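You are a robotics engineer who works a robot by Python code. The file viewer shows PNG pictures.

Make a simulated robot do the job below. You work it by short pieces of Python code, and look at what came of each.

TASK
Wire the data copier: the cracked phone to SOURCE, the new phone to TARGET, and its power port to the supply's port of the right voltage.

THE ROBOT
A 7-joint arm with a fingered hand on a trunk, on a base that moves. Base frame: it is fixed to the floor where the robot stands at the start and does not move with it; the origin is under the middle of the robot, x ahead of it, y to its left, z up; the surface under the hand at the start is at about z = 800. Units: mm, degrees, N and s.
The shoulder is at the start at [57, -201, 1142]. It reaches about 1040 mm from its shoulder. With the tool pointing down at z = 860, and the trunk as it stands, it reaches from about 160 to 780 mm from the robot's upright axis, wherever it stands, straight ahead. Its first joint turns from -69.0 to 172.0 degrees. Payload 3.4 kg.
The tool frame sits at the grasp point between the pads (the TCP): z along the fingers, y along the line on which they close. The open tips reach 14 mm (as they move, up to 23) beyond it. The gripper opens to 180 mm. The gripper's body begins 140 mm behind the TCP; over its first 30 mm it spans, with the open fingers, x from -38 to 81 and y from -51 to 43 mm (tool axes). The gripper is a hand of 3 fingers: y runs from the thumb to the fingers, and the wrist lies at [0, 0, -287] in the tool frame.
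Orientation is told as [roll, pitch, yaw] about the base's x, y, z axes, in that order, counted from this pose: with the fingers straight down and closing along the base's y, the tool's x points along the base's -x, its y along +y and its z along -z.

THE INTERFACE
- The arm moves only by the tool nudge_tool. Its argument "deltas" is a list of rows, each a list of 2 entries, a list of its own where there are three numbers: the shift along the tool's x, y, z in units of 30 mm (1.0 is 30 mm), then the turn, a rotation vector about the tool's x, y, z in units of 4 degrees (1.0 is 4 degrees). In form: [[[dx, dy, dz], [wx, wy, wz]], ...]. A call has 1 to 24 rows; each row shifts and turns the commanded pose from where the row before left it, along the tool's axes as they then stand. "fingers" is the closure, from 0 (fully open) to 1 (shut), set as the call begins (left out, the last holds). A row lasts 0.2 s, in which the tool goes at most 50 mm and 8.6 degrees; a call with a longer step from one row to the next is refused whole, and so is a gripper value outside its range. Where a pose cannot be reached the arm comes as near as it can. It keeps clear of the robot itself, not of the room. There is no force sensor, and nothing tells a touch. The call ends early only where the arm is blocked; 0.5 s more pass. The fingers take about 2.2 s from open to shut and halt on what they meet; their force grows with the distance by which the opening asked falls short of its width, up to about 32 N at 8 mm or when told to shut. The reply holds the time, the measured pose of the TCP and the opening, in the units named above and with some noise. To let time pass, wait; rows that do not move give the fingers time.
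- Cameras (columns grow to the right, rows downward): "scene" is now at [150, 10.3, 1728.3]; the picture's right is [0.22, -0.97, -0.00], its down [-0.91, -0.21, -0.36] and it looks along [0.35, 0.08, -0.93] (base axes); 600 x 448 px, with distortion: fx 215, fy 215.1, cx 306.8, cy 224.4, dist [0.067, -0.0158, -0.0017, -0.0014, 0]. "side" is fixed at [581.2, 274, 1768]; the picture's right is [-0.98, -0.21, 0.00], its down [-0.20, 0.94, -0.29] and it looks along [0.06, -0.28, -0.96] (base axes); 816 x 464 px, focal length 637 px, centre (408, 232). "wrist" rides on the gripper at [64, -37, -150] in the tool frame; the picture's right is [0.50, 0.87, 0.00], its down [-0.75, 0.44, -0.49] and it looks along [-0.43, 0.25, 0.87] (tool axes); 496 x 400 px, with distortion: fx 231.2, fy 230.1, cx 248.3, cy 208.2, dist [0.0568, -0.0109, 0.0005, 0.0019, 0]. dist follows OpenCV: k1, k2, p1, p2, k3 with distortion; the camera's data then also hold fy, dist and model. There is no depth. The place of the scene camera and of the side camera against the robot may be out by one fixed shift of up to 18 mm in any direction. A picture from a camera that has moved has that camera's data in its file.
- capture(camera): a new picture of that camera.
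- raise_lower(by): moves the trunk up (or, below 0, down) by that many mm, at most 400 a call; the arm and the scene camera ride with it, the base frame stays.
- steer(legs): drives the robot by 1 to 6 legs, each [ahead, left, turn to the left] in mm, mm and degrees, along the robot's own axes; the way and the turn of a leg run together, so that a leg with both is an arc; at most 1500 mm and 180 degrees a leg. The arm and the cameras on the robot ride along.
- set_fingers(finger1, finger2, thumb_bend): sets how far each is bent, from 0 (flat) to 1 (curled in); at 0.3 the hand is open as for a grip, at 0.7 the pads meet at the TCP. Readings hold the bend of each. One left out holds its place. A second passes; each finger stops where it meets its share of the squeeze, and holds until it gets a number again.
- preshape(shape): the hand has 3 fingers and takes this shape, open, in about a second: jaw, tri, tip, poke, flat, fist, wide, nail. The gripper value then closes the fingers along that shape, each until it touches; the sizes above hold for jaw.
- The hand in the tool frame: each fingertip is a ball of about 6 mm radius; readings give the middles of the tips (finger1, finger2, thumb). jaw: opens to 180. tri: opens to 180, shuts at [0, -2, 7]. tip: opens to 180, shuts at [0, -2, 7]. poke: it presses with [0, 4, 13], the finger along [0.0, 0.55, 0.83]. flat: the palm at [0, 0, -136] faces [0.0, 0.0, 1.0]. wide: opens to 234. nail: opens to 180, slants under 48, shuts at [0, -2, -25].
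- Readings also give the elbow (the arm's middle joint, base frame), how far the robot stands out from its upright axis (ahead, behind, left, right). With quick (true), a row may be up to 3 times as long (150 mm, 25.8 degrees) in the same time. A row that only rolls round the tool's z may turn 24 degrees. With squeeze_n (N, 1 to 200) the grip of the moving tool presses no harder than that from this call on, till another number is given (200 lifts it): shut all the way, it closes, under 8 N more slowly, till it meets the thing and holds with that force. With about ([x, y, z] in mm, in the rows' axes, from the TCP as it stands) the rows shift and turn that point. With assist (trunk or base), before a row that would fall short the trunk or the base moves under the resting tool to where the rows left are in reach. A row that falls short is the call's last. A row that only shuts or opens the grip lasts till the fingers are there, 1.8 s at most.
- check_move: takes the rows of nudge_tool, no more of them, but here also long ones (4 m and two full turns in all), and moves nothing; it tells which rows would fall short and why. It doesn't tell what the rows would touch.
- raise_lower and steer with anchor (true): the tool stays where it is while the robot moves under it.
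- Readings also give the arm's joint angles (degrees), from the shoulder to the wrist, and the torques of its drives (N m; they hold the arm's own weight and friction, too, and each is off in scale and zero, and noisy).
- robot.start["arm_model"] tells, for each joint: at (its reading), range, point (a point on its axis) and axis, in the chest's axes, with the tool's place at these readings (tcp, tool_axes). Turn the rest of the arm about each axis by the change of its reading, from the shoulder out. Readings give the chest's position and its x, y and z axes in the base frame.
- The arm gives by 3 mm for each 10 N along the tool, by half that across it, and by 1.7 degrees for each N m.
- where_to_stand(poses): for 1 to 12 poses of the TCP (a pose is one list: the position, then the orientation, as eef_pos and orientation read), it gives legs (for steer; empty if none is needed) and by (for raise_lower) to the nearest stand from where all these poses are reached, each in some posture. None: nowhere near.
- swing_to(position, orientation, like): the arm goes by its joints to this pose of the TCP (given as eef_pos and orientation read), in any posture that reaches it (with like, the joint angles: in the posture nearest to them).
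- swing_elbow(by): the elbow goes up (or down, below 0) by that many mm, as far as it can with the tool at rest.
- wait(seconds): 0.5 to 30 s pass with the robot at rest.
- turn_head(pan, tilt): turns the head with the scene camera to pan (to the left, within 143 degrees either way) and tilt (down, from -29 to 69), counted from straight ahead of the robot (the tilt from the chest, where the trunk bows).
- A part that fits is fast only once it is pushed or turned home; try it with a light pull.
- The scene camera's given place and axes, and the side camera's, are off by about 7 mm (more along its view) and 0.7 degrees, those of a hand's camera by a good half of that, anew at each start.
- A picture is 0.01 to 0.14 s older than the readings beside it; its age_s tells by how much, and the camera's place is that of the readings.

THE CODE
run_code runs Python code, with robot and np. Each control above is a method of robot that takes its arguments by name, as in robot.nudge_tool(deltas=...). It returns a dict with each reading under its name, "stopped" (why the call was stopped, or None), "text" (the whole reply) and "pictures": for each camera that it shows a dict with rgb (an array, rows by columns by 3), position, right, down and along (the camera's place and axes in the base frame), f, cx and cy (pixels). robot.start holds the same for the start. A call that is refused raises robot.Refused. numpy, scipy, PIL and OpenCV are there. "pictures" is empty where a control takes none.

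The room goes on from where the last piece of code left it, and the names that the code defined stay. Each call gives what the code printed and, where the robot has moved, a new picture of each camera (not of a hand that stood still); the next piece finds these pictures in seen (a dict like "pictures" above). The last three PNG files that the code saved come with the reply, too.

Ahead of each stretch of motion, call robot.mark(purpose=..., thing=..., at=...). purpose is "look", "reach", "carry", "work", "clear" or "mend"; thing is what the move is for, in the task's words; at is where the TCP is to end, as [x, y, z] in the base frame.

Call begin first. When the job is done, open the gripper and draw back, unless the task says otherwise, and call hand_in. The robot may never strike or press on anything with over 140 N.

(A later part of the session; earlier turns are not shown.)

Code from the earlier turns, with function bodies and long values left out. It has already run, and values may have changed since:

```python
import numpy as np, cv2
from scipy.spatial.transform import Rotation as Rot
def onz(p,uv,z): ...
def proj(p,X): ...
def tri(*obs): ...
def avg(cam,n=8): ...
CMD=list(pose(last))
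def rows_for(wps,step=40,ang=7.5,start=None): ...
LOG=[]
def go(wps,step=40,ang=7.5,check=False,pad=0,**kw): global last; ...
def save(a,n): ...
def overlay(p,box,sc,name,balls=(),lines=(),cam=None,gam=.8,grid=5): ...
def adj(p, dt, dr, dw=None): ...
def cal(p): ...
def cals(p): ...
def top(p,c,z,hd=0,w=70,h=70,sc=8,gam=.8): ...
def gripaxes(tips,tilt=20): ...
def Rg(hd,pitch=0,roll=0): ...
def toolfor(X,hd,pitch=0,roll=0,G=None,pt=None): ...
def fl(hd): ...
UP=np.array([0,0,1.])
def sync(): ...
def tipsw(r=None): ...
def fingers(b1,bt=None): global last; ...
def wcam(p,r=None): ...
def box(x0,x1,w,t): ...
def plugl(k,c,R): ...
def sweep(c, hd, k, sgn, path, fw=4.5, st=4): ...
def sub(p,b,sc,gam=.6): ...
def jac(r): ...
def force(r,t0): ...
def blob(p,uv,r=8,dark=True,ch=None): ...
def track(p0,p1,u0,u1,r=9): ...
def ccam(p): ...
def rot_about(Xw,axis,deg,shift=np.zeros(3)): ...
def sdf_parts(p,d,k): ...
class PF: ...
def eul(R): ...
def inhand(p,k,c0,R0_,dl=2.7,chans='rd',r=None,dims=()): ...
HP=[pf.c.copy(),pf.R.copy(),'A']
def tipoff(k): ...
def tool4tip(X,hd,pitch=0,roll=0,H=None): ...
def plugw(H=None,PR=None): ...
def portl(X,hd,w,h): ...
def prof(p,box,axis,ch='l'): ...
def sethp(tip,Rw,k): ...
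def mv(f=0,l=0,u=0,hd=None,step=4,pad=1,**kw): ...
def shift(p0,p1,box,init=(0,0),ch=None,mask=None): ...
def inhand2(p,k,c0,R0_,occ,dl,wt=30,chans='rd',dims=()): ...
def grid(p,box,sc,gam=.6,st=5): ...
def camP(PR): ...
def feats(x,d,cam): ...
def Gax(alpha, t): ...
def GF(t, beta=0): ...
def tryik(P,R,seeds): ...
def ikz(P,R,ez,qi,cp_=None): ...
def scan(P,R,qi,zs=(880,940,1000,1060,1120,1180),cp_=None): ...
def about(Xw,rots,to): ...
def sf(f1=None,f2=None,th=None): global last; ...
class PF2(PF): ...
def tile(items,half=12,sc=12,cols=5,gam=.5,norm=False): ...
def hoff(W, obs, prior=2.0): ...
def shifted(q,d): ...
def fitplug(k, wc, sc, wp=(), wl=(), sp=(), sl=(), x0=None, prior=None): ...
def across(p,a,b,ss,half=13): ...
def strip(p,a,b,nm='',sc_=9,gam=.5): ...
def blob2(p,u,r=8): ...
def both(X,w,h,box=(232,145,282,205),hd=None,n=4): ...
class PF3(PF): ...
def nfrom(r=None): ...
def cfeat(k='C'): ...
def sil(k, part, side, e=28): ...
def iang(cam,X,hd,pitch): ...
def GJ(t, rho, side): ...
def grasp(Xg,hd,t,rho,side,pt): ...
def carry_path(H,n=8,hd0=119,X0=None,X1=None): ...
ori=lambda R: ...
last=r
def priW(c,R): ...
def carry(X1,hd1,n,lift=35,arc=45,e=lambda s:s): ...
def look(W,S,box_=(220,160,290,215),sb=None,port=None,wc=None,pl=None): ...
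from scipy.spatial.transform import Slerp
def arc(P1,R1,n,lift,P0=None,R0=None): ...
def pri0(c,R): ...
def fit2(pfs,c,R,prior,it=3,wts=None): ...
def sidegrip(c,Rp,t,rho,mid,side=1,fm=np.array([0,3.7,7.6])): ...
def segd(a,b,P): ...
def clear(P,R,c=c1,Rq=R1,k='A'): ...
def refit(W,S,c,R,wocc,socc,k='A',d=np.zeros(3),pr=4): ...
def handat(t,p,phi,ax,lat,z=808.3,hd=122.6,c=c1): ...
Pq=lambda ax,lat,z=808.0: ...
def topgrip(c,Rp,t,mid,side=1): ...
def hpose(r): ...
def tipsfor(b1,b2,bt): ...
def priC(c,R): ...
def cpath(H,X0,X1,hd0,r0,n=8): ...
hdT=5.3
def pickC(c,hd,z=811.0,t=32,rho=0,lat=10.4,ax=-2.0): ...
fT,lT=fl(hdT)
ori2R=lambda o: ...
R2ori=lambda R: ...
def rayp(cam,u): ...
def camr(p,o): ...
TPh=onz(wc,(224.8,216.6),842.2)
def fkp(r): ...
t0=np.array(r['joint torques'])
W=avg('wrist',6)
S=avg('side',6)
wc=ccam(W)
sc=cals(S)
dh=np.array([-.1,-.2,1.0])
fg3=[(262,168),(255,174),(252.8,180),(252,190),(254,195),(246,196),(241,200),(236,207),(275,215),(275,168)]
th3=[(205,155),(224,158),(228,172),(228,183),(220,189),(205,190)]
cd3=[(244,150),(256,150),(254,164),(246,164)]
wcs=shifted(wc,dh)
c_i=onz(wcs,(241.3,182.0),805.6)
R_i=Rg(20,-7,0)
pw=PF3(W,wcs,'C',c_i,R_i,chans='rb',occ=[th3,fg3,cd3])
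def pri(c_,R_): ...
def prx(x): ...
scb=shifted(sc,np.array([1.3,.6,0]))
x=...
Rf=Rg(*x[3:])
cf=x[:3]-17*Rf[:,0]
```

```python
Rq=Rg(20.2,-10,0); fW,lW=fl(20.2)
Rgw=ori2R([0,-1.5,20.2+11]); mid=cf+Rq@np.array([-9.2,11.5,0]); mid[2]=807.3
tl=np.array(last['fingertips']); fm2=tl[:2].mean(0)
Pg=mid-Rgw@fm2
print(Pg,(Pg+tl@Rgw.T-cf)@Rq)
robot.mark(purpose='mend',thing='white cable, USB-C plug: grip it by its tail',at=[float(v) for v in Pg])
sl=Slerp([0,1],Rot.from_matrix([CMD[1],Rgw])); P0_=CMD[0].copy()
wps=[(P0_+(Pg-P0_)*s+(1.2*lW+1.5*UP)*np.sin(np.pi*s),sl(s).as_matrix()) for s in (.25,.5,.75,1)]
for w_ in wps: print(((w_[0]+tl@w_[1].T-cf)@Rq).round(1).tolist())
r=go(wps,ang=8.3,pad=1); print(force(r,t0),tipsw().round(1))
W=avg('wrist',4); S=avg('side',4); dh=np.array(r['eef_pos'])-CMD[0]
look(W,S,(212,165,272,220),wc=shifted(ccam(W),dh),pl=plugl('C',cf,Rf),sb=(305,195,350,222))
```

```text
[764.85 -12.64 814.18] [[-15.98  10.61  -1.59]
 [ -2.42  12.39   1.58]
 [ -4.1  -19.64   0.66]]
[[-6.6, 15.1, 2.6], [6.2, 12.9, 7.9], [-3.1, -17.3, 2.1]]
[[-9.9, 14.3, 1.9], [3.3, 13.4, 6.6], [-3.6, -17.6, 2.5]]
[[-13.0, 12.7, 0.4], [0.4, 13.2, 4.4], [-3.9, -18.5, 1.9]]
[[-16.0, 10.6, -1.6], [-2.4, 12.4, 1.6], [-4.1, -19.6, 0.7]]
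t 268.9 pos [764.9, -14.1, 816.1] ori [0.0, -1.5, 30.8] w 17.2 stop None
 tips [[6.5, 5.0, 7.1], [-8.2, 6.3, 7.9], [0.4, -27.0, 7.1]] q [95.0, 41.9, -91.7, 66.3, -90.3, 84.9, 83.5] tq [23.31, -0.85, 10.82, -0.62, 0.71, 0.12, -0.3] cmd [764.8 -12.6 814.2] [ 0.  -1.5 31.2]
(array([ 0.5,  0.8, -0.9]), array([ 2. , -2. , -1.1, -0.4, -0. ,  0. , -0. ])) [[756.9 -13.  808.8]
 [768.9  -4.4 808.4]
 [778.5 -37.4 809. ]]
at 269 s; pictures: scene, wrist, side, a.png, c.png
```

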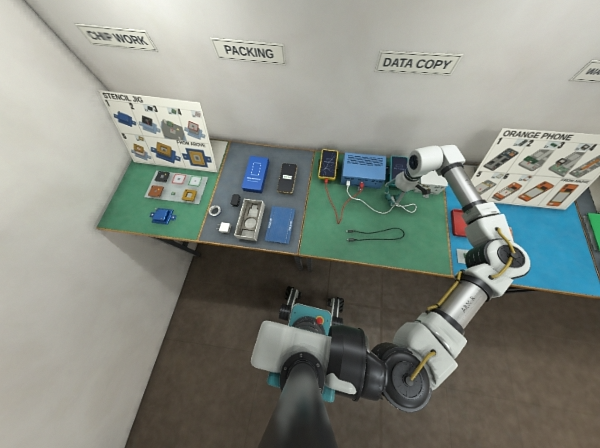

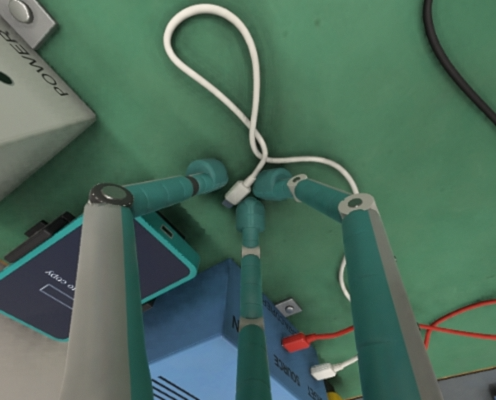

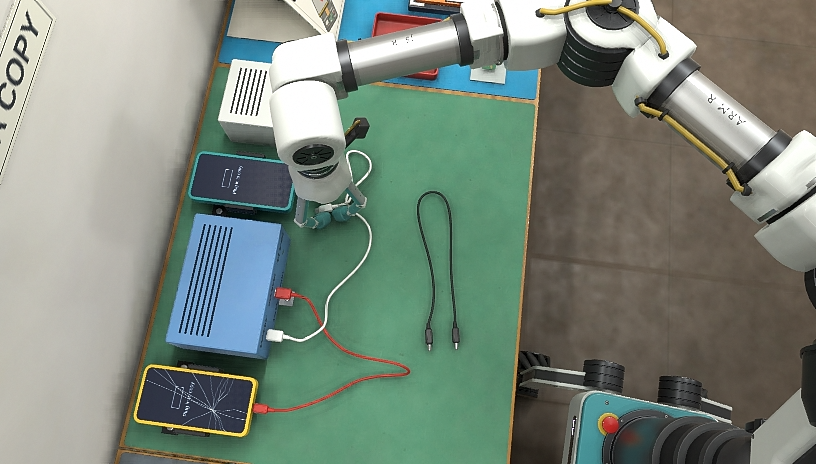

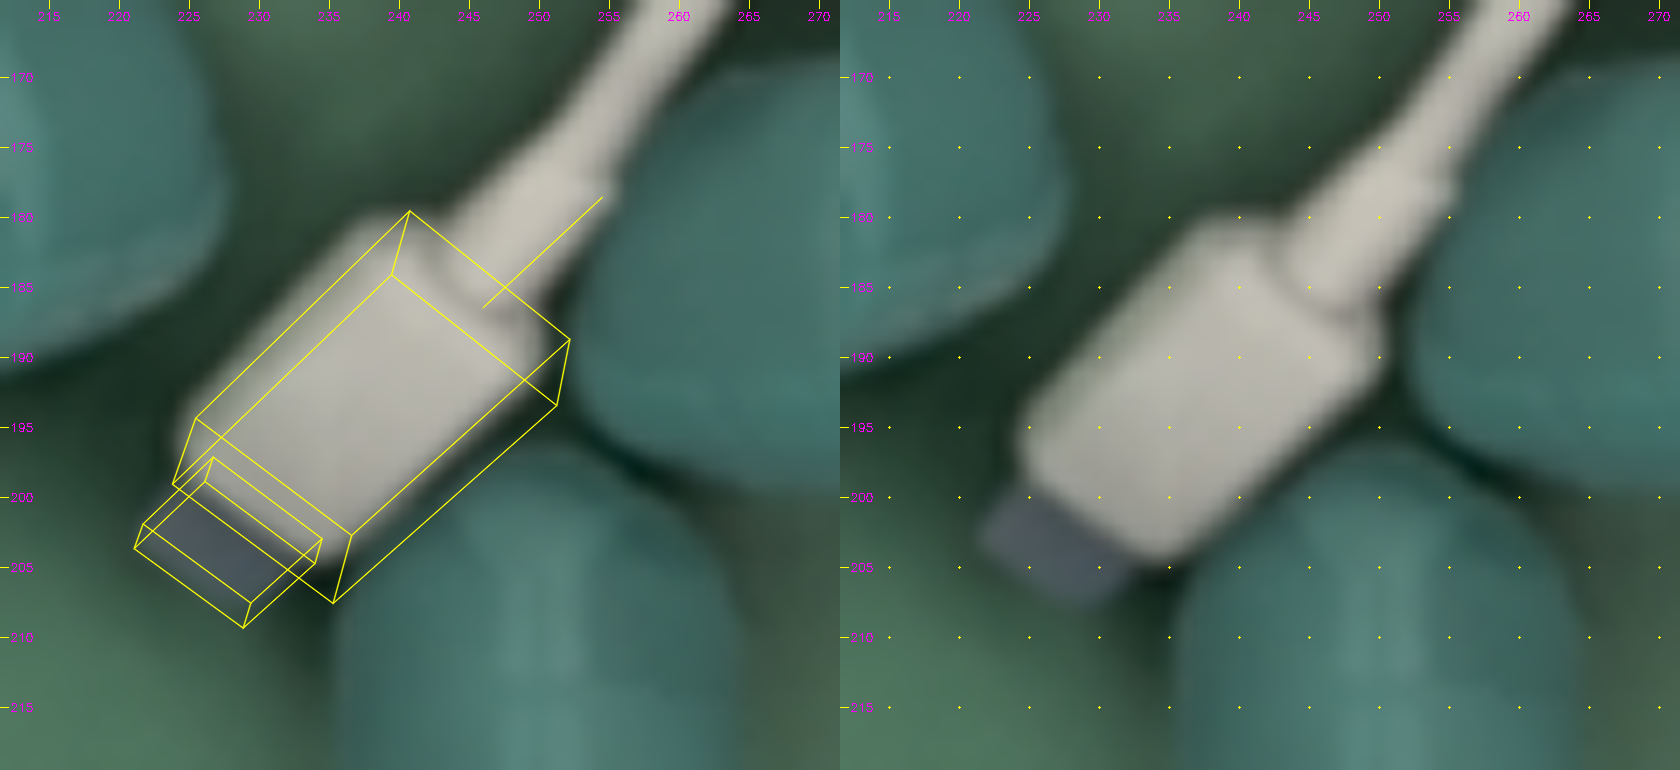

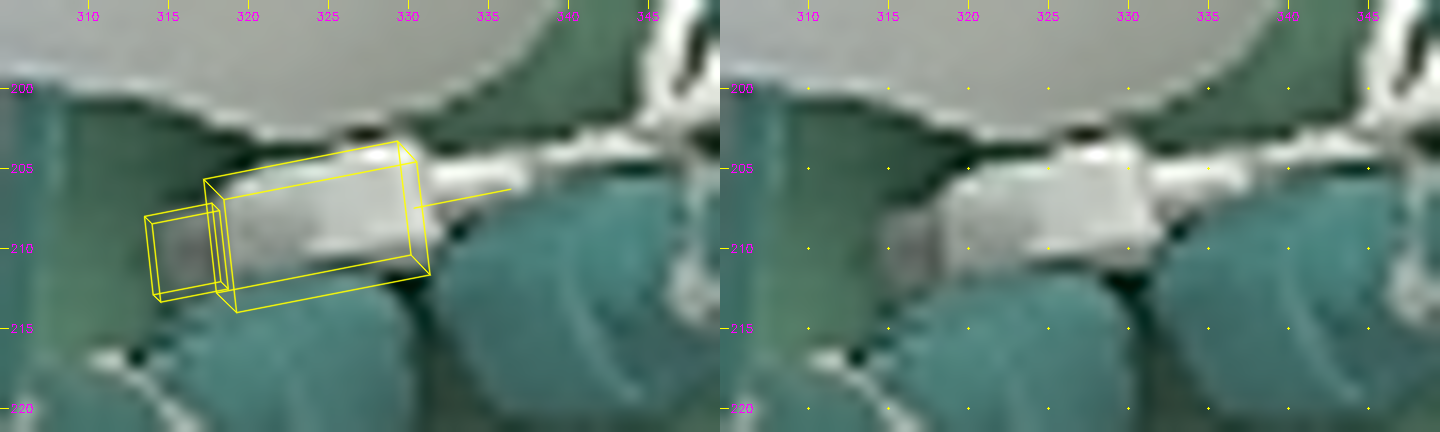

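```python
r=sf(.705,.705,.675); print(force(r,t0))
W=avg('wrist',6); S=avg('side',4); dh=np.array(r['eef_pos'])-CMD[0]
look(W,S,(212,165,272,220),wc=shifted(ccam(W),dh),pl=plugl('C',cf,Rf),sb=(305,195,350,222))
```

```text
bend [0.7, 0.7, 0.66] tips [[6.8, 1.8, 6.7], [-5.9, 3.6, 7.7], [-0.5, -15.8, 7.8]] pos [764.0, -12.2, 816.4] [-0.1, -1.5, 30.8] None
(array([ 0.2,  0.7, -0.6]), array([ 1.4, -1.1, -0.9, -0.3, -0. ,  0. ,  0. ]))
at 270 s; pictures: scene, wrist, side, a.png, c.png
```

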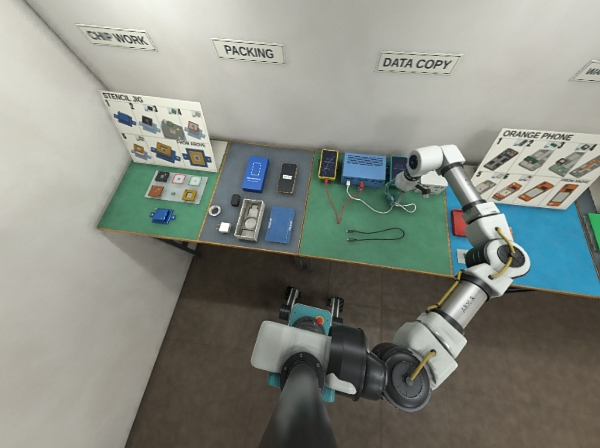

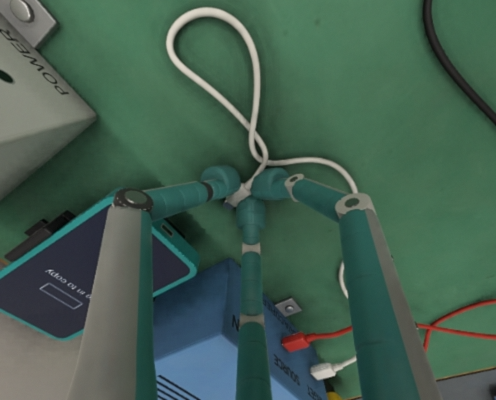

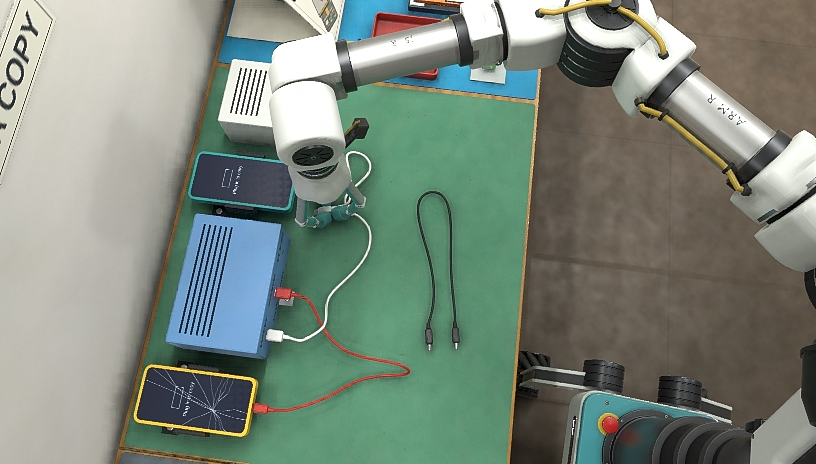

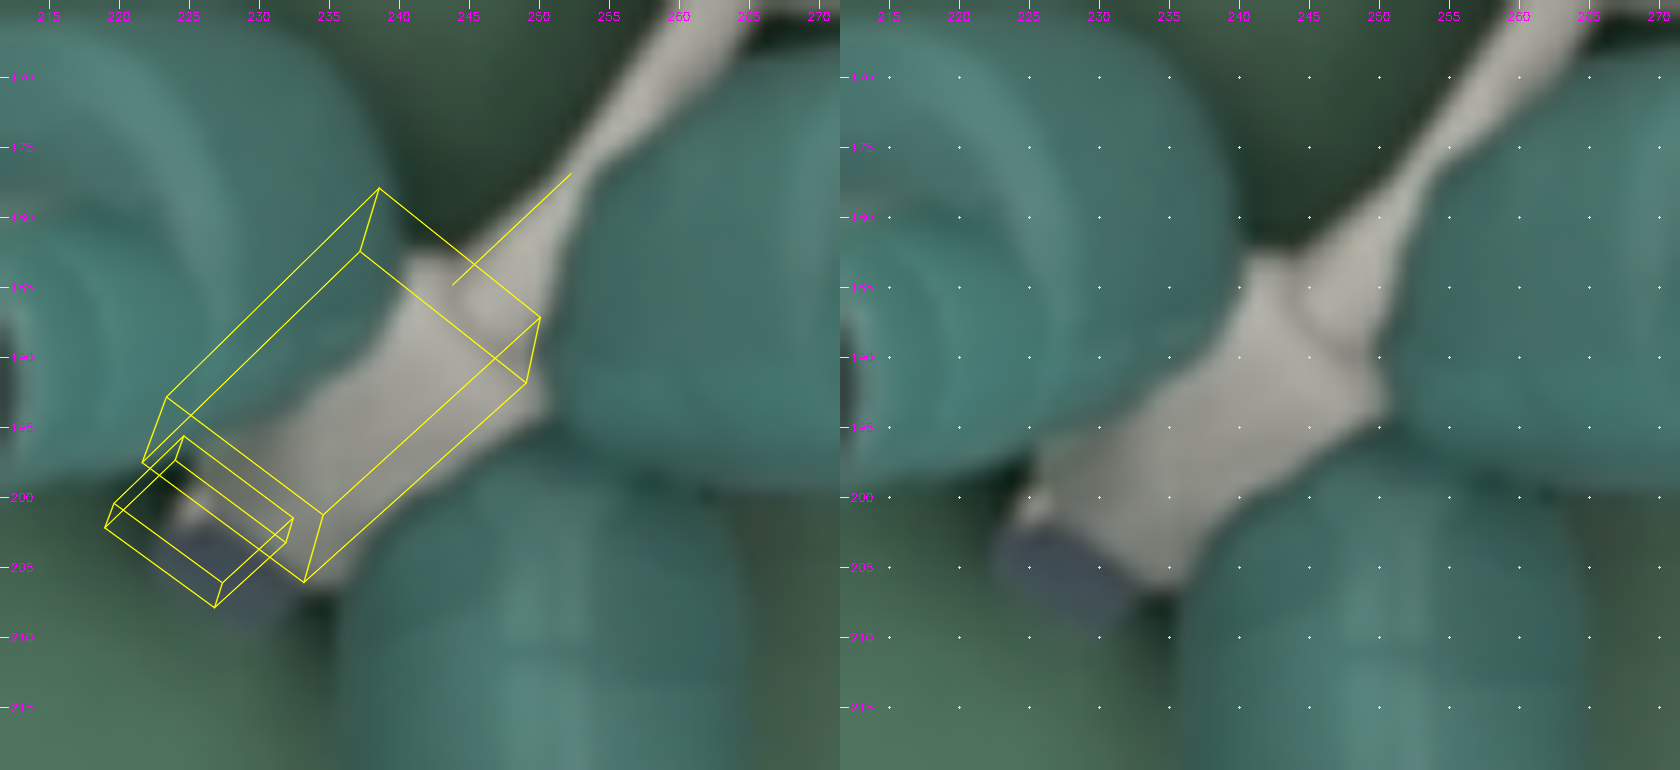

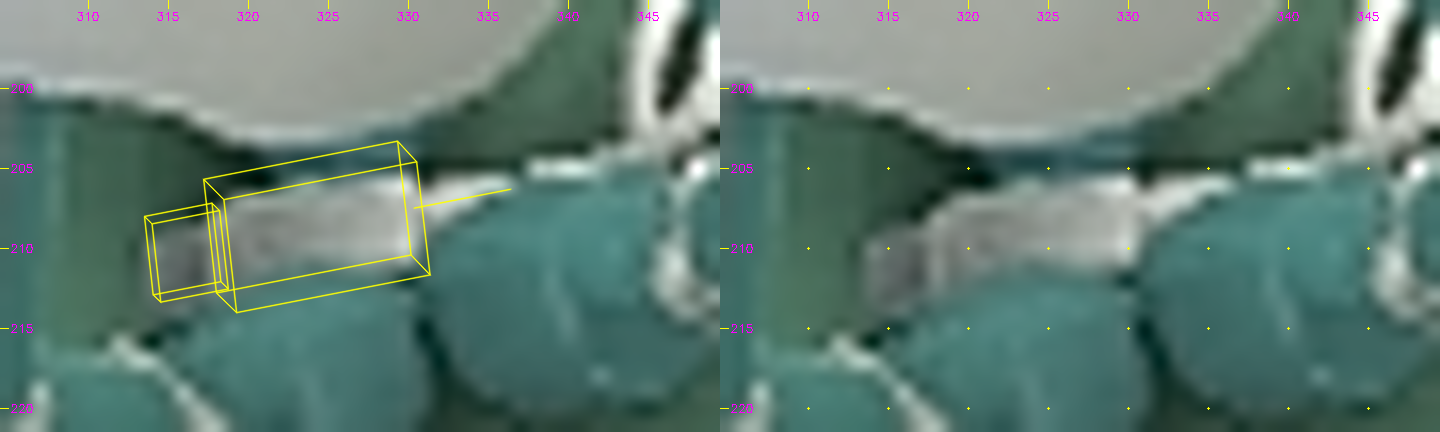

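```python
wc=ccam(W)
th4=[(205,163),(230,165),(237,171),(240.5,180),(240.5,186),(238,191),(232,194.5),(226,197),(220,199),(205,202)]
fg4=[(262,168),(256,174),(252.5,179),(251,186),(250,189),(251,194),(246,196),(240,200),(236.5,204),(235,209),(235,218),(275,218),(275,168)]
cd4=[(250,160),(268,160),(258,176),(251,176)]
WOC4=[th4,fg4,cd4]
c_i=onz(wc,(238.7,194.3),803.9); R_i=Rg(21.5,-10,-2)
pw=PF3(W,wc,'C',c_i,R_i,chans='rb',occ=WOC4)
cg,Rgp=fit2([pw],c_i,R_i,lambda c_,R_:np.r_[(c_-c_i)/np.array([1.5,1.5,.5]),eul(R_)[2]/5]); pw.show('b.png')
print(c_i,CMD[1].T@(cg-CMD[0]), (CMD[0]+np.array(last['fingertips'])@CMD[1].T-cg)@Rgp)
```

```text
[775.51 -14.17 804.81] [ 22.17 -10.84  -0.69]
[775.1  -14.05 803.9 ] [-8.08 -6.83  9.59] [[-16.31   6.18  -0.5 ]
 [ -4.12   9.93   1.2 ]
 [ -6.32 -10.06   0.29]]
at 270 s; pictures: b.png
```

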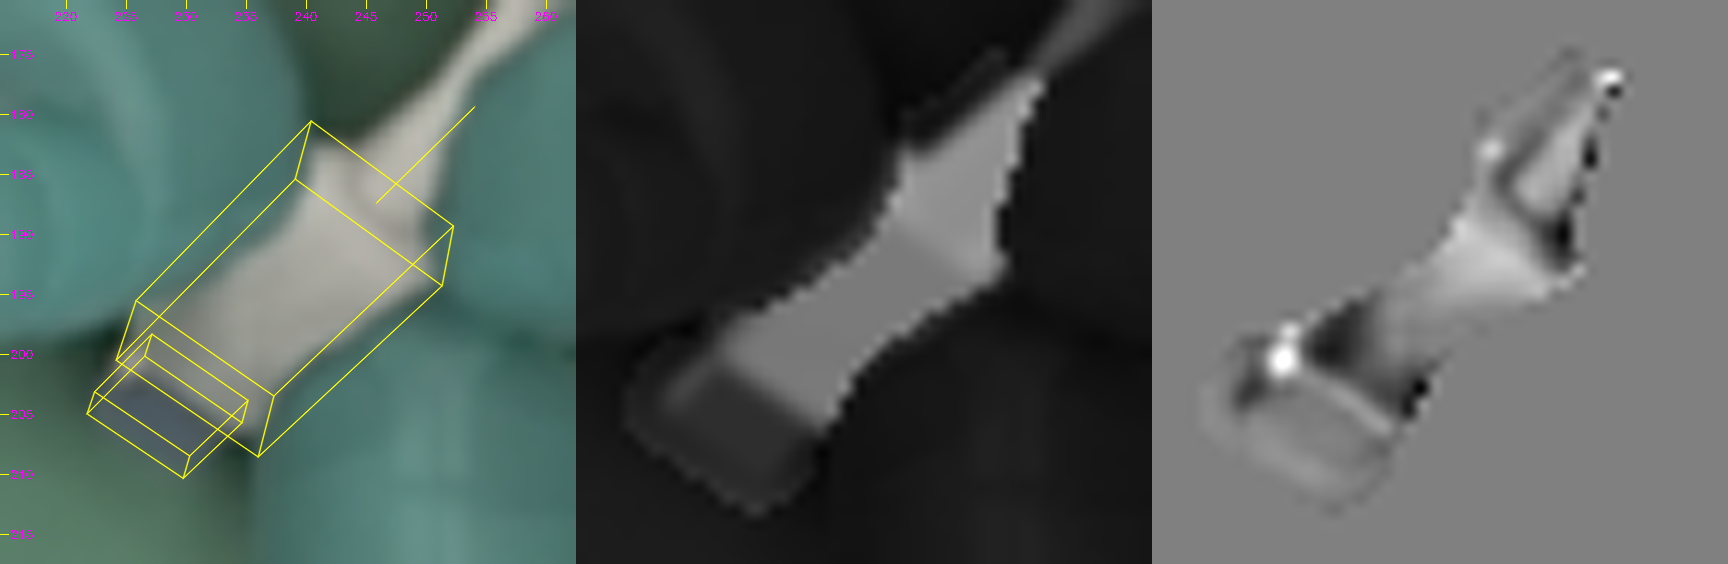

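```python
Rw=Rg(22,-10.5,-1); cg2=onz(wc,proj(wc,cg),804.3); sethp(cg2+Rw[:,0]*17,Rw,'C')
X1=TPh-8*fT-.3*UP
X0,(h0,p0,r0)=plugw()
wps=[]
for s,sz in [(0.0,.22),(.15,.55),(.45,.85),(.8,.98),(1,1)]:
    X=X0+(X1-X0)*np.array([s,s,sz]); s2=(s+sz)/2; wps.append(tool4tip(X,h0+(hdT-h0)*s2,p0*(1-s2),r0*(1-s2)))
rows,_=rows_for(wps,40,8.3); txt=robot.check_move(deltas=rows)['text']; print(len(rows),txt)
if 'every row' in txt:
    robot.mark(purpose='carry',thing='white cable, USB-C plug to the new phone',at=[float(v) for v in wps[-1][0]])
    r=go(wps,ang=8.3,pad=1); t0=np.array(r['joint torques'])
    W=avg('wrist',6); S=avg('side',4)
    look(W,S,(205,170,265,225),port=(TPh,hdT,9.3,3.5),sb=(280,172,330,205))
```

```text
5 every row is in reach
fingertips at the last pose, as now bent (base frame): [[779.0, -26.0, 843.0], [792.0, -21.0, 844.0], [791.0, -41.0, 843.0]]
t 271.9 pos [785.3, -26.4, 853.2] ori [-0.6, -12.1, 14.4] w 4.7 stop None
 tips [[6.8, 1.8, 6.7], [-5.9, 3.6, 7.7], [-0.5, -15.8, 7.8]] q [97.5, 48.0, -90.9, 74.1, -92.9, 77.7, 102.1] tq [21.28, -0.55, 12.0, -0.25, 0.7, -0.19, -0.2] cmd [785.1 -26.6 850. ] [ -0.7 -12.   14.5]
at 272 s; pictures: scene, wrist, side, a.png, c.png
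```

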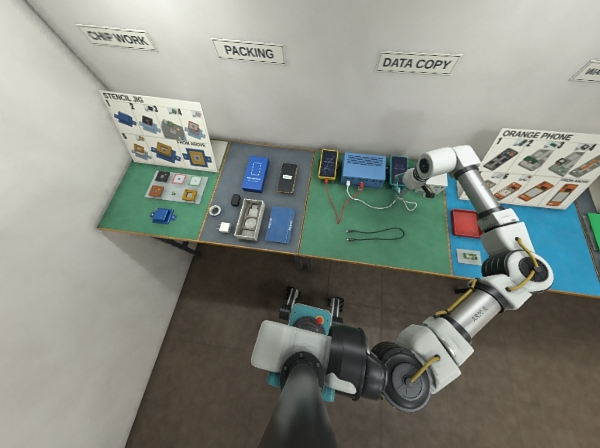

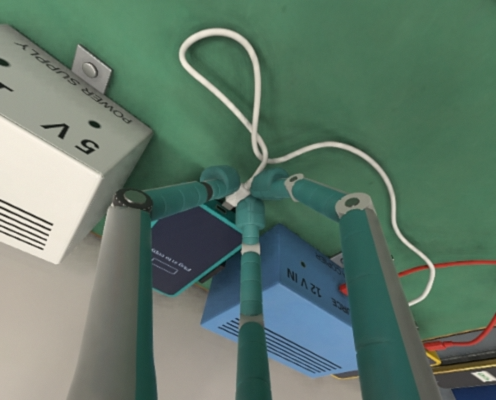

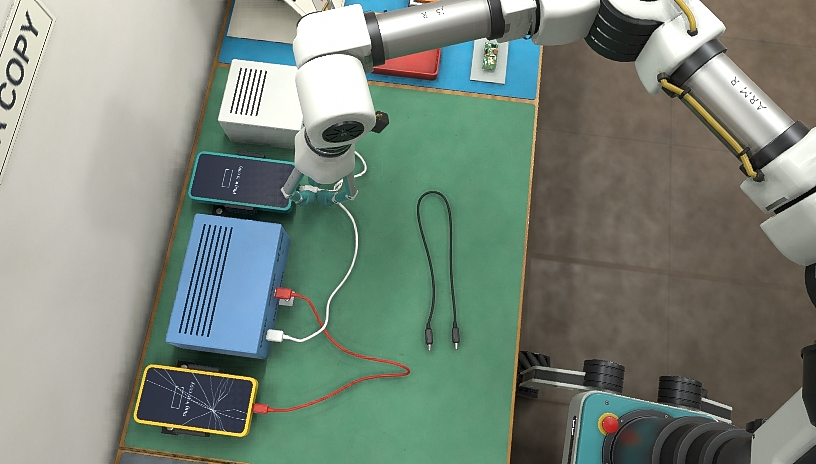

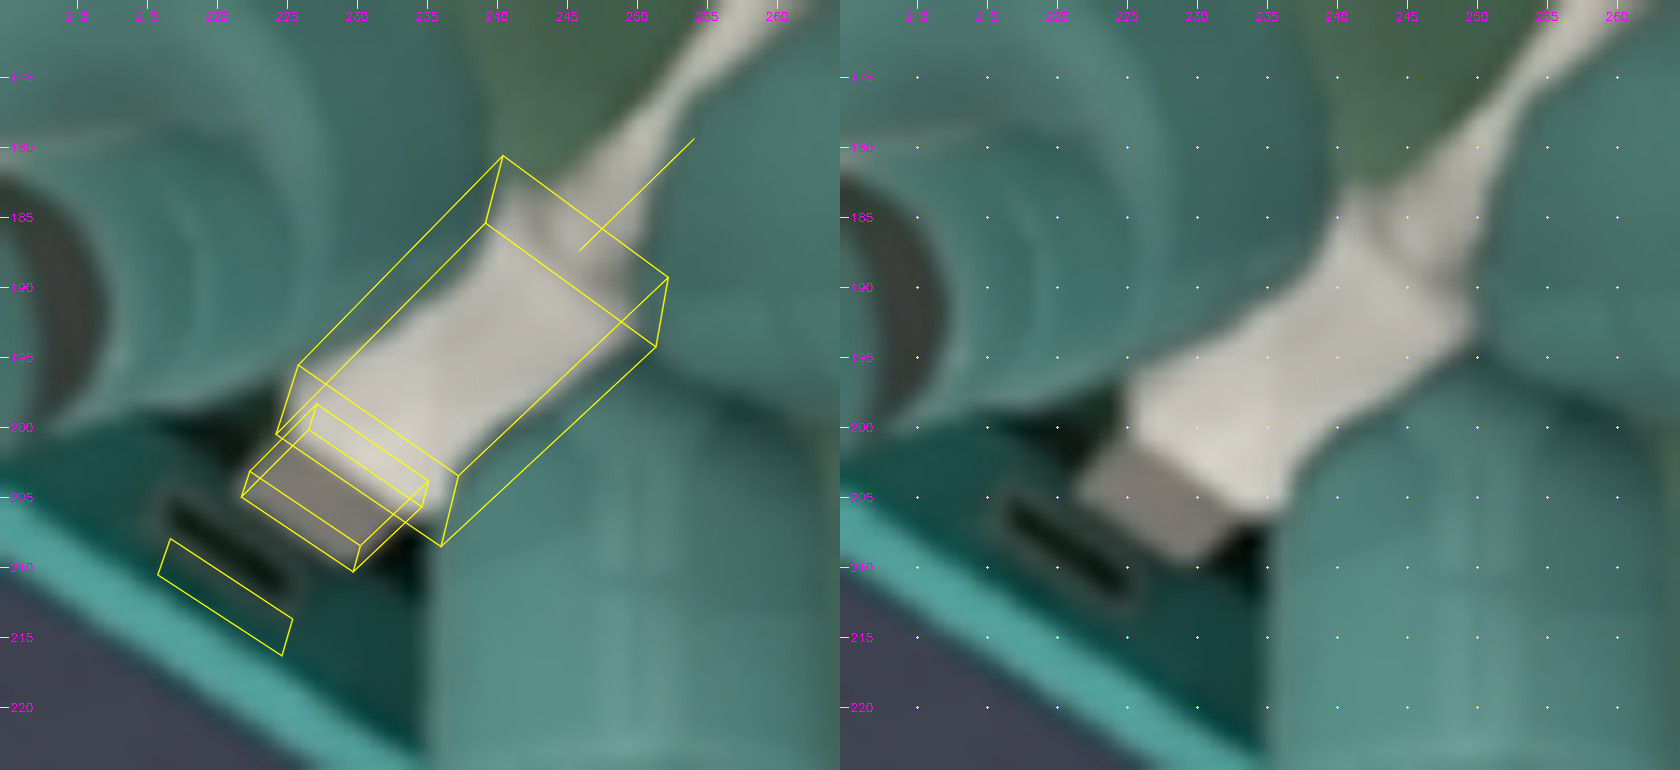

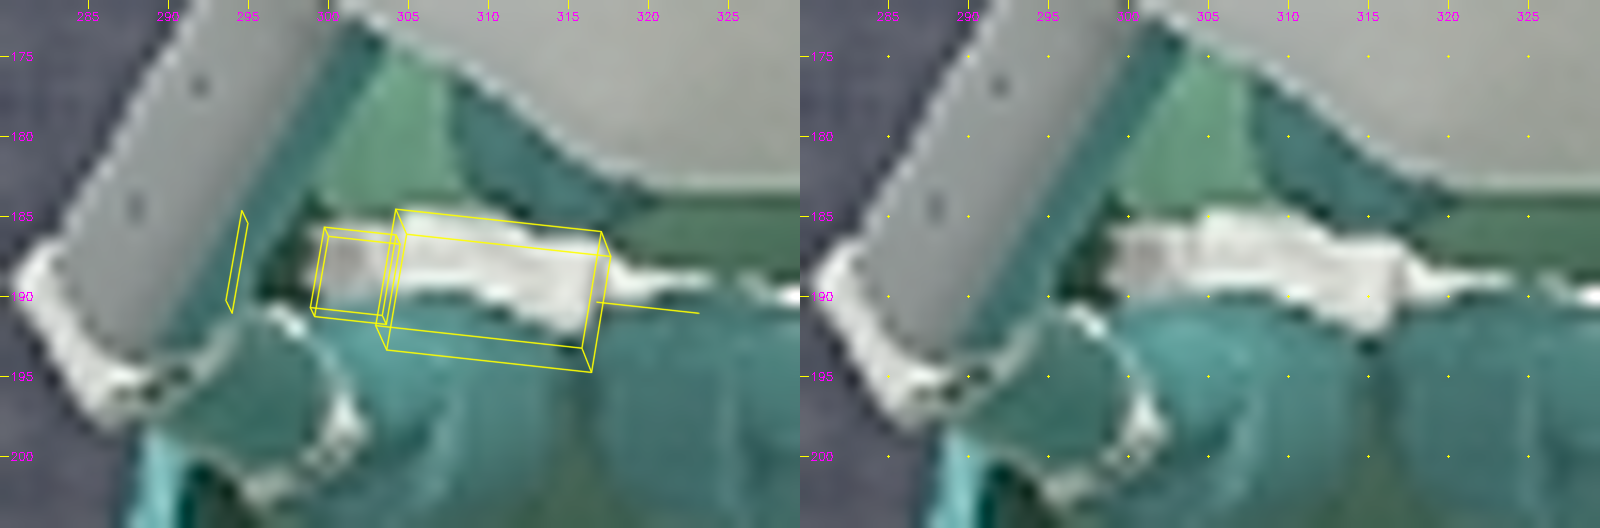

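```python
wc=ccam(W); sc=cals(S)
c_i=CMD[0]+CMD[1]@HP[0]; R_i=CMD[1]@HP[1]
pw=PF3(W,wc,'C',c_i,R_i,chans='rb',occ=[[(x-.3,y-.1) for x,y in p_] for p_ in WOC4]+[[(210,198),(219,203),(227,209),(227,218),(210,218)]])
cg,Rgp=fit2([pw],c_i,R_i,lambda c_,R_:np.r_[(c_-c_i)/np.array([1.5,1.5,.2]),eul(R_)[2]/5]); pw.show('b.png')
tipc=cg+17*Rgp[:,0]; print(tipc,proj(wc,tipc))
uT=blob(W,(220.6,208.6),r=6); print(uT)
for dz in (0,1,2,3,4):
    X=onz(wc,(220.7,208.6),tipc[2]-dz); v=X-tipc; print(dz,round(v@fT,2),round(v@lT,2),'side apparent',round(v@fT-.25*dz,2))
print(fkp(last)-CMD[0],[ (np.array(r_['eef_pos'])-fkp(r_)).round(1).tolist() for r_ in LOG[-12:]])
```

```text
[796.2  -31.26 841.88] [4.2  5.79 1.12]
[813.06 -30.02 843.6 ] [225.29 207.01]
[221.09 208.64]
0 4.18 -1.83 side apparent 4.18
1 5.01 -1.51 side apparent 4.76
2 5.84 -1.19 side apparent 5.34
3 6.66 -0.88 side apparent 5.91
4 7.49 -0.56 side apparent 6.49
[-3.26  2.86  6.83] [[3.4, -1.9, -4.5], [3.4, -2.4, -3.9], [4.7, -2.4, -3.8], [4.5, -3.9, -2.9], [4.4, -3.1, -2.4], [4.0, -2.8, -2.9], [3.2, -2.0, -5.9], [4.2, -2.0, -3.4], [4.1, -1.9, -3.7], [4.2, -3.3, -3.2], [3.7, -1.4, -3.0], [3.4, -2.6, -3.6]]
at 272 s; pictures: b.png
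```

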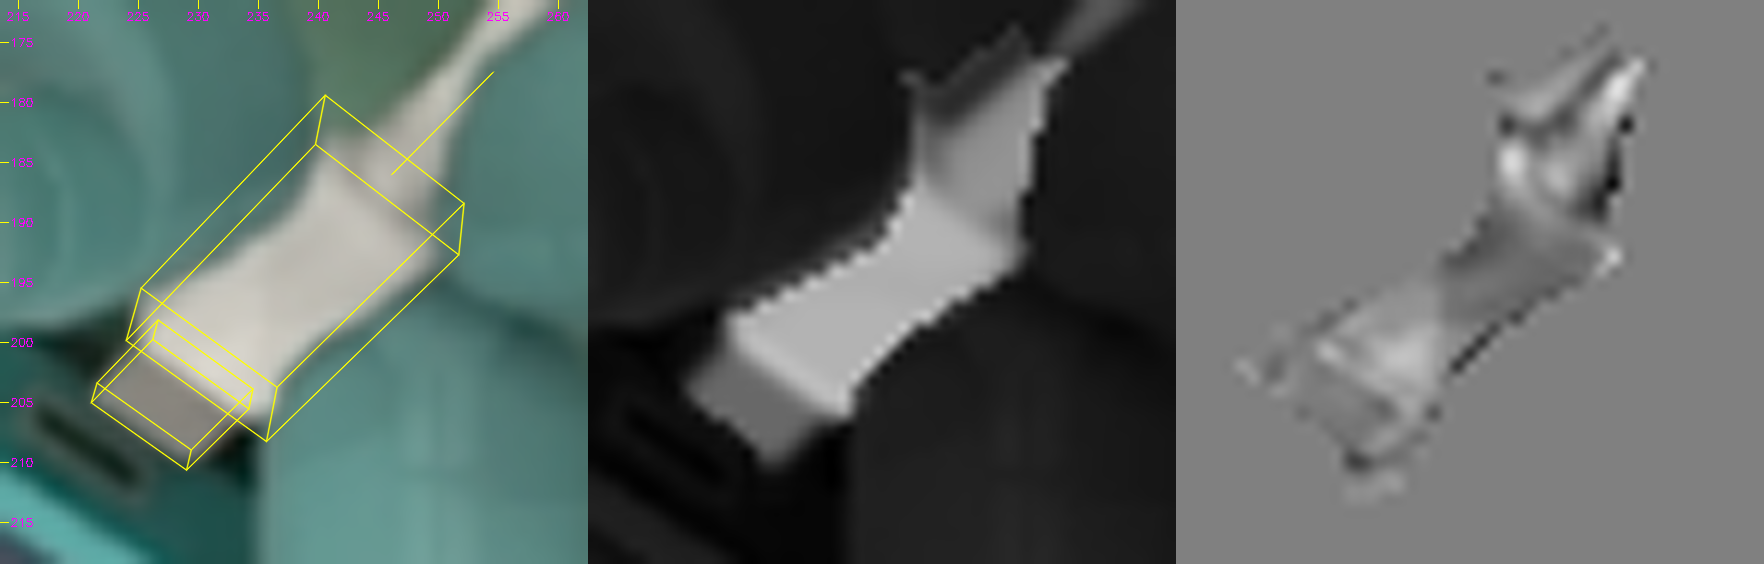

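```python
robot.mark(purpose='work',thing='white cable, USB-C plug into the new phone',at=[float(v) for v in CMD[0]+13*fT-3*UP])
r=go([(CMD[0]+2*fT-2.9*UP-.85*lT,CMD[1]),(CMD[0]+5.2*fT-2.9*UP-.85*lT,CMD[1])],pad=1); print(force(r,t0),np.array(r['eef_pos'])-CMD[0])
W=avg('wrist',8); S=avg('side',5)
def cl(box=(212,188,246,218),sb=(285,177,320,199)):
    save(np.hstack([grid(W,box,20,.7),grid(W,box,20,.42)]),'a.png'); save(grid(S,sb,24,.9),'c.png')
cl()
```

```text
t 272.9 pos [790.8, -27.1, 849.3] ori [-0.6, -12.1, 14.4] w 4.7 stop None
 tips [[6.8, 1.8, 6.7], [-5.9, 3.6, 7.7], [-0.5, -15.8, 7.8]] q [97.1, 47.4, -90.9, 72.7, -92.9, 77.4, 101.4] tq [21.77, -1.18, 11.79, -0.72, 0.82, -0.11, -0.31] cmd [790.4 -27.  847.1] [ -0.7 -12.   14.5]
(array([ 0.3, -0. , -0.3]), array([ 0.4, -0.6, -0.3, -0.5,  0.1,  0. , -0.1])) [ 0.42 -0.1   2.23]
at 273 s; pictures: scene, wrist, side, a.png, c.png
```

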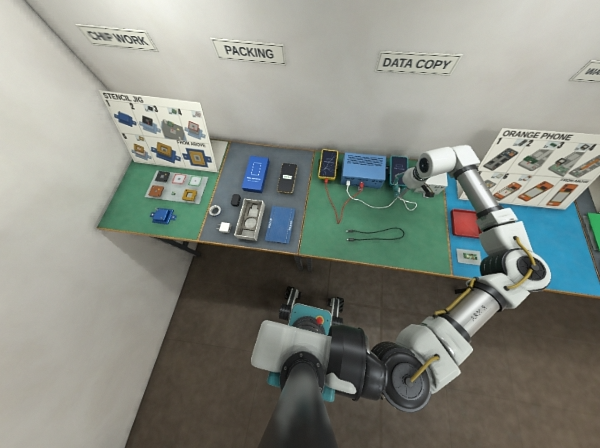

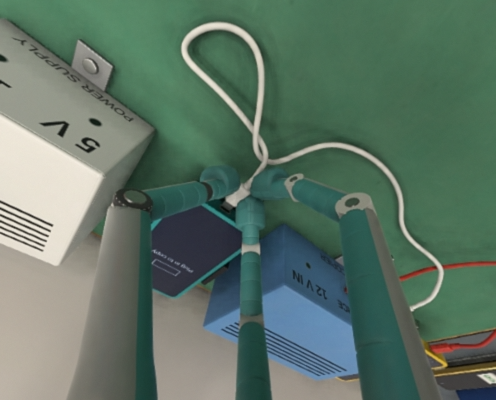

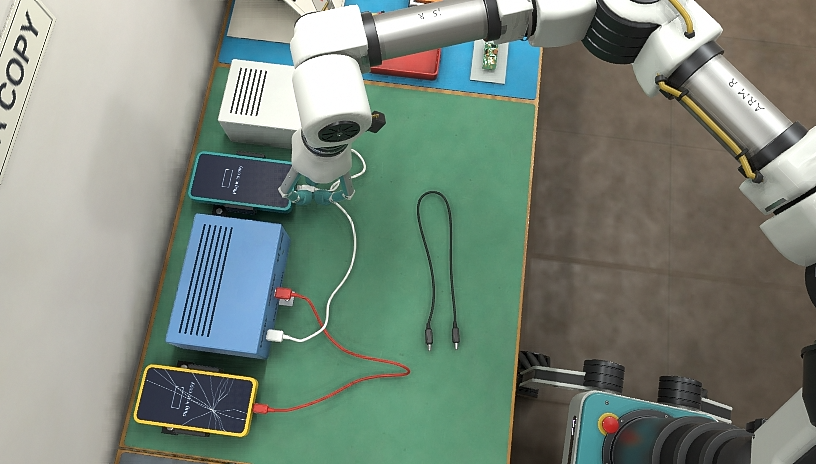

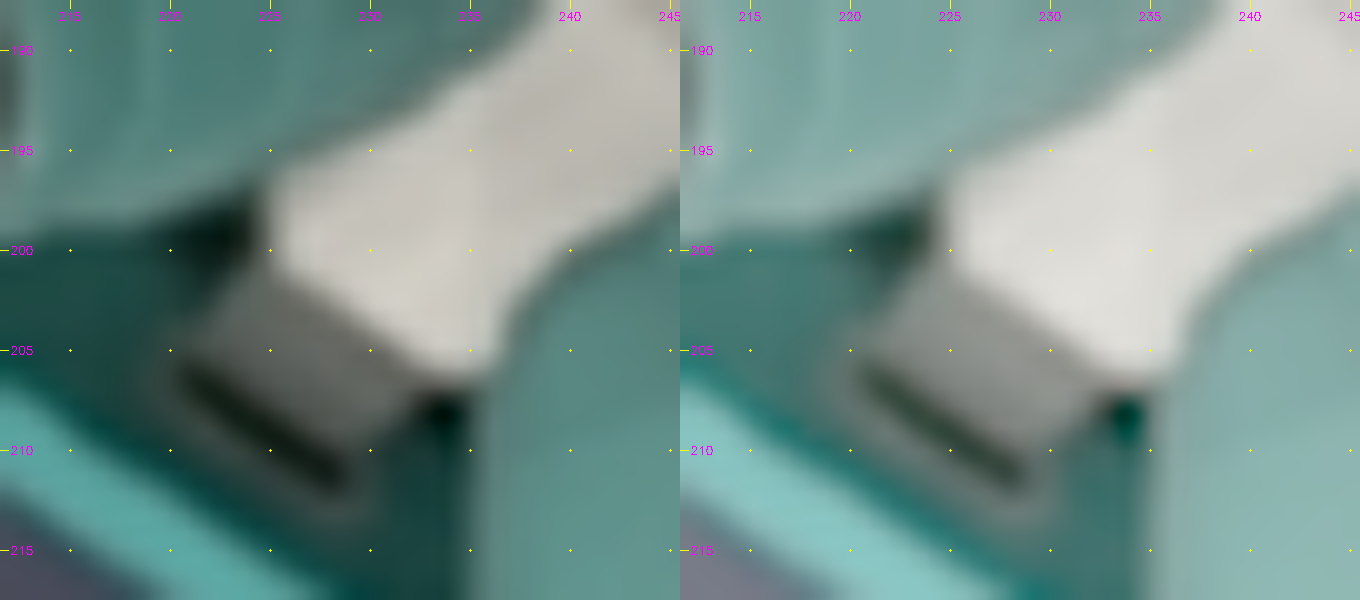

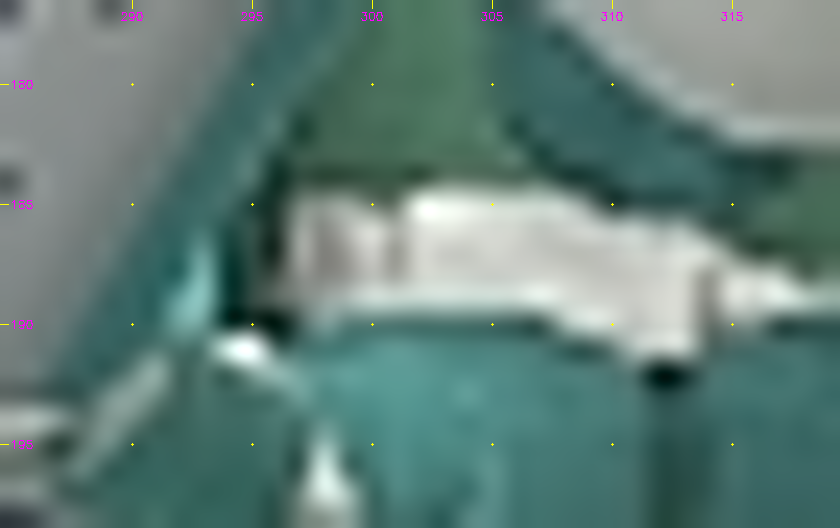

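```python
t0=np.array(last['joint torques'])
r=go([(CMD[0]+1.5*fT-.4*UP+.6*lT,CMD[1]),(CMD[0]+3.5*fT-.4*UP+.6*lT,CMD[1]),(CMD[0]+5.5*fT-.4*UP+.6*lT,CMD[1])],pad=1); print(force(r,t0),np.array(r['eef_pos'])-CMD[0])
W=avg('wrist',8); S=avg('side',5); cl()
```

```text
t 273.7 pos [794.8, -26.0, 848.7] ori [-0.6, -12.0, 14.4] w 5.0 stop None
 tips [[6.8, 1.8, 6.7], [-5.9, 3.6, 7.7], [-0.5, -15.8, 7.8]] q [97.1, 46.7, -90.8, 71.7, -92.8, 77.5, 100.9] tq [22.74, -1.67, 12.49, -1.17, 0.61, -0.87, -0.33] cmd [795.8 -25.9 846.7] [ -0.7 -12.   14.5]
(array([-2.8, -0.4, -0.2]), array([ 0. , -0. , -0. , -0.1,  0. ,  0. , -0. ])) [-1.   -0.1   2.03]
at 274 s; pictures: scene, wrist, side, a.png, c.png
```

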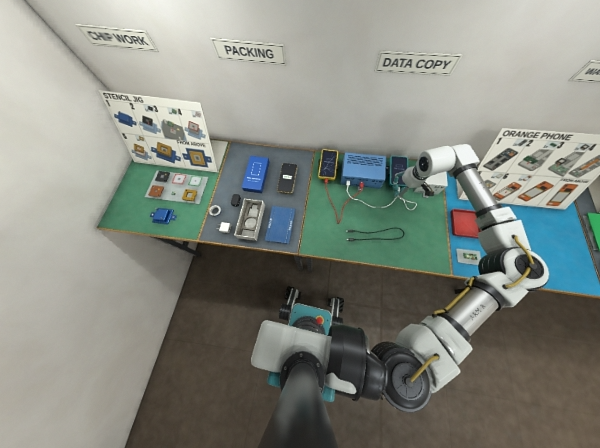

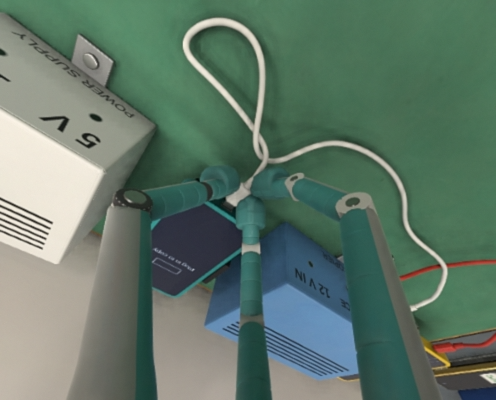

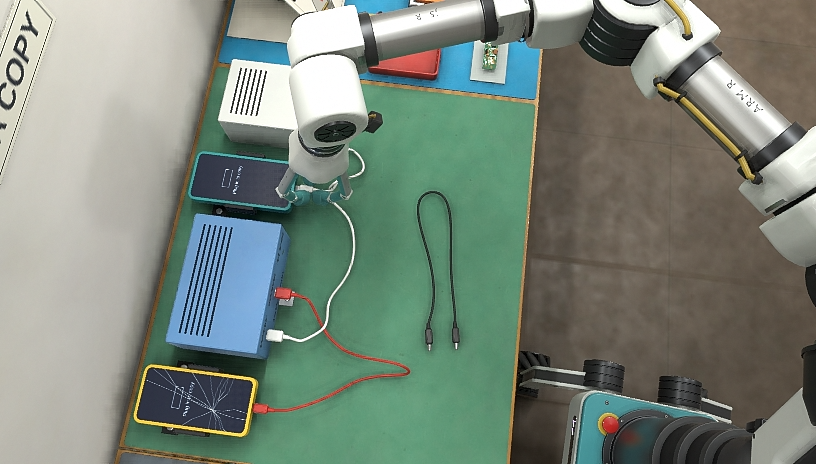

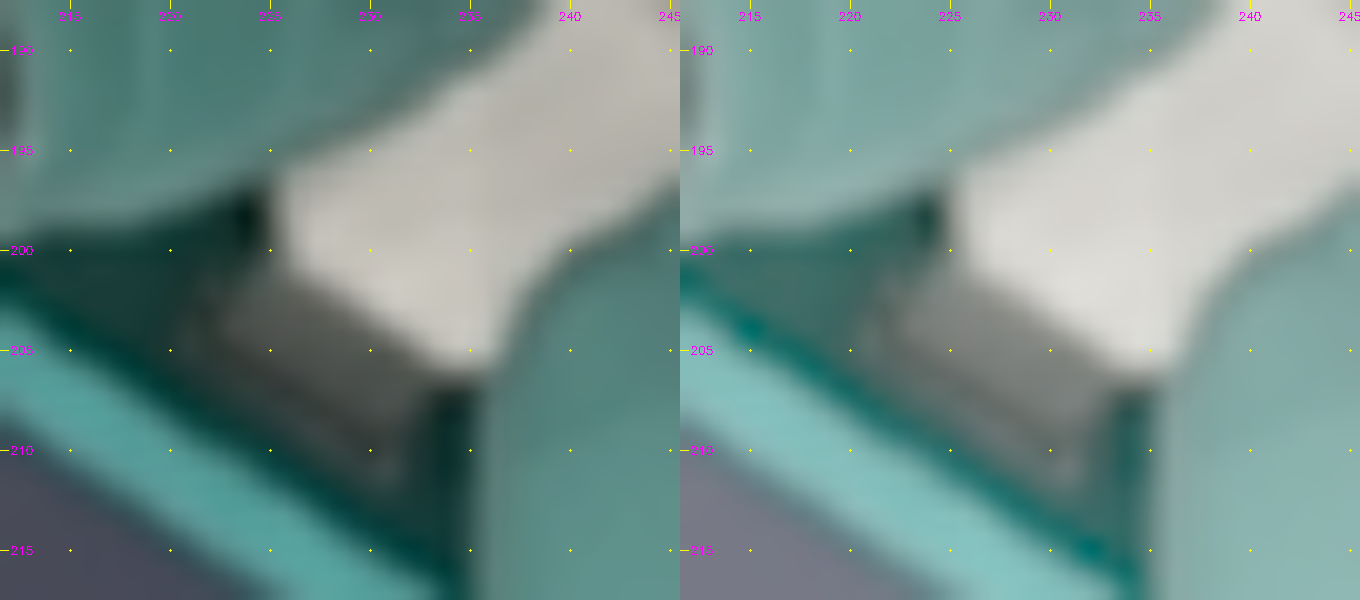

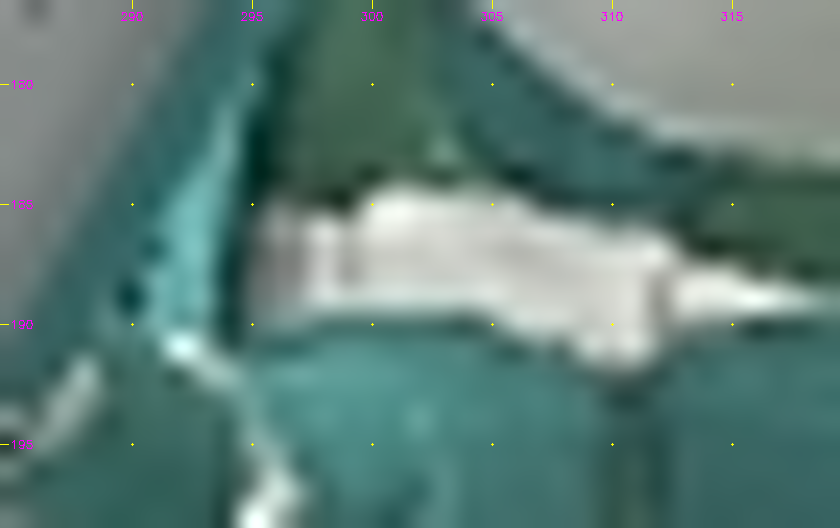

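```python
r=mv(f=4,u=.4,hd=hdT,step=2.1); print(force(r,t0),np.array(r['eef_pos'])-CMD[0])
W=avg('wrist',8); S=avg('side',5); cl(); save(grid(W,(205,165,265,220),14,.7),'b.png')
```

```text
t 275.0 pos [796.8, -22.7, 848.2] ori [-0.5, -11.8, 14.5] w 6.1 stop None
 tips [[4.4, 8.5, 8.3], [-7.8, 6.1, 7.8], [0.0, -12.5, 6.5]] q [97.0, 46.0, -90.8, 70.7, -92.6, 77.7, 100.5] tq [24.27, -1.11, 13.17, -2.14, -0.2, -1.81, -0.3] cmd [799.8 -25.5 847.1] [ -0.7 -12.   14.5]
(array([-6.9,  0.8, -0.4]), array([ 0.2,  0. , -0.1,  0.2, -0. , -0. ,  0. ])) [-2.98  2.83  1.13]
at 275 s; pictures: scene, wrist, side, a.png, c.png, b.png
```

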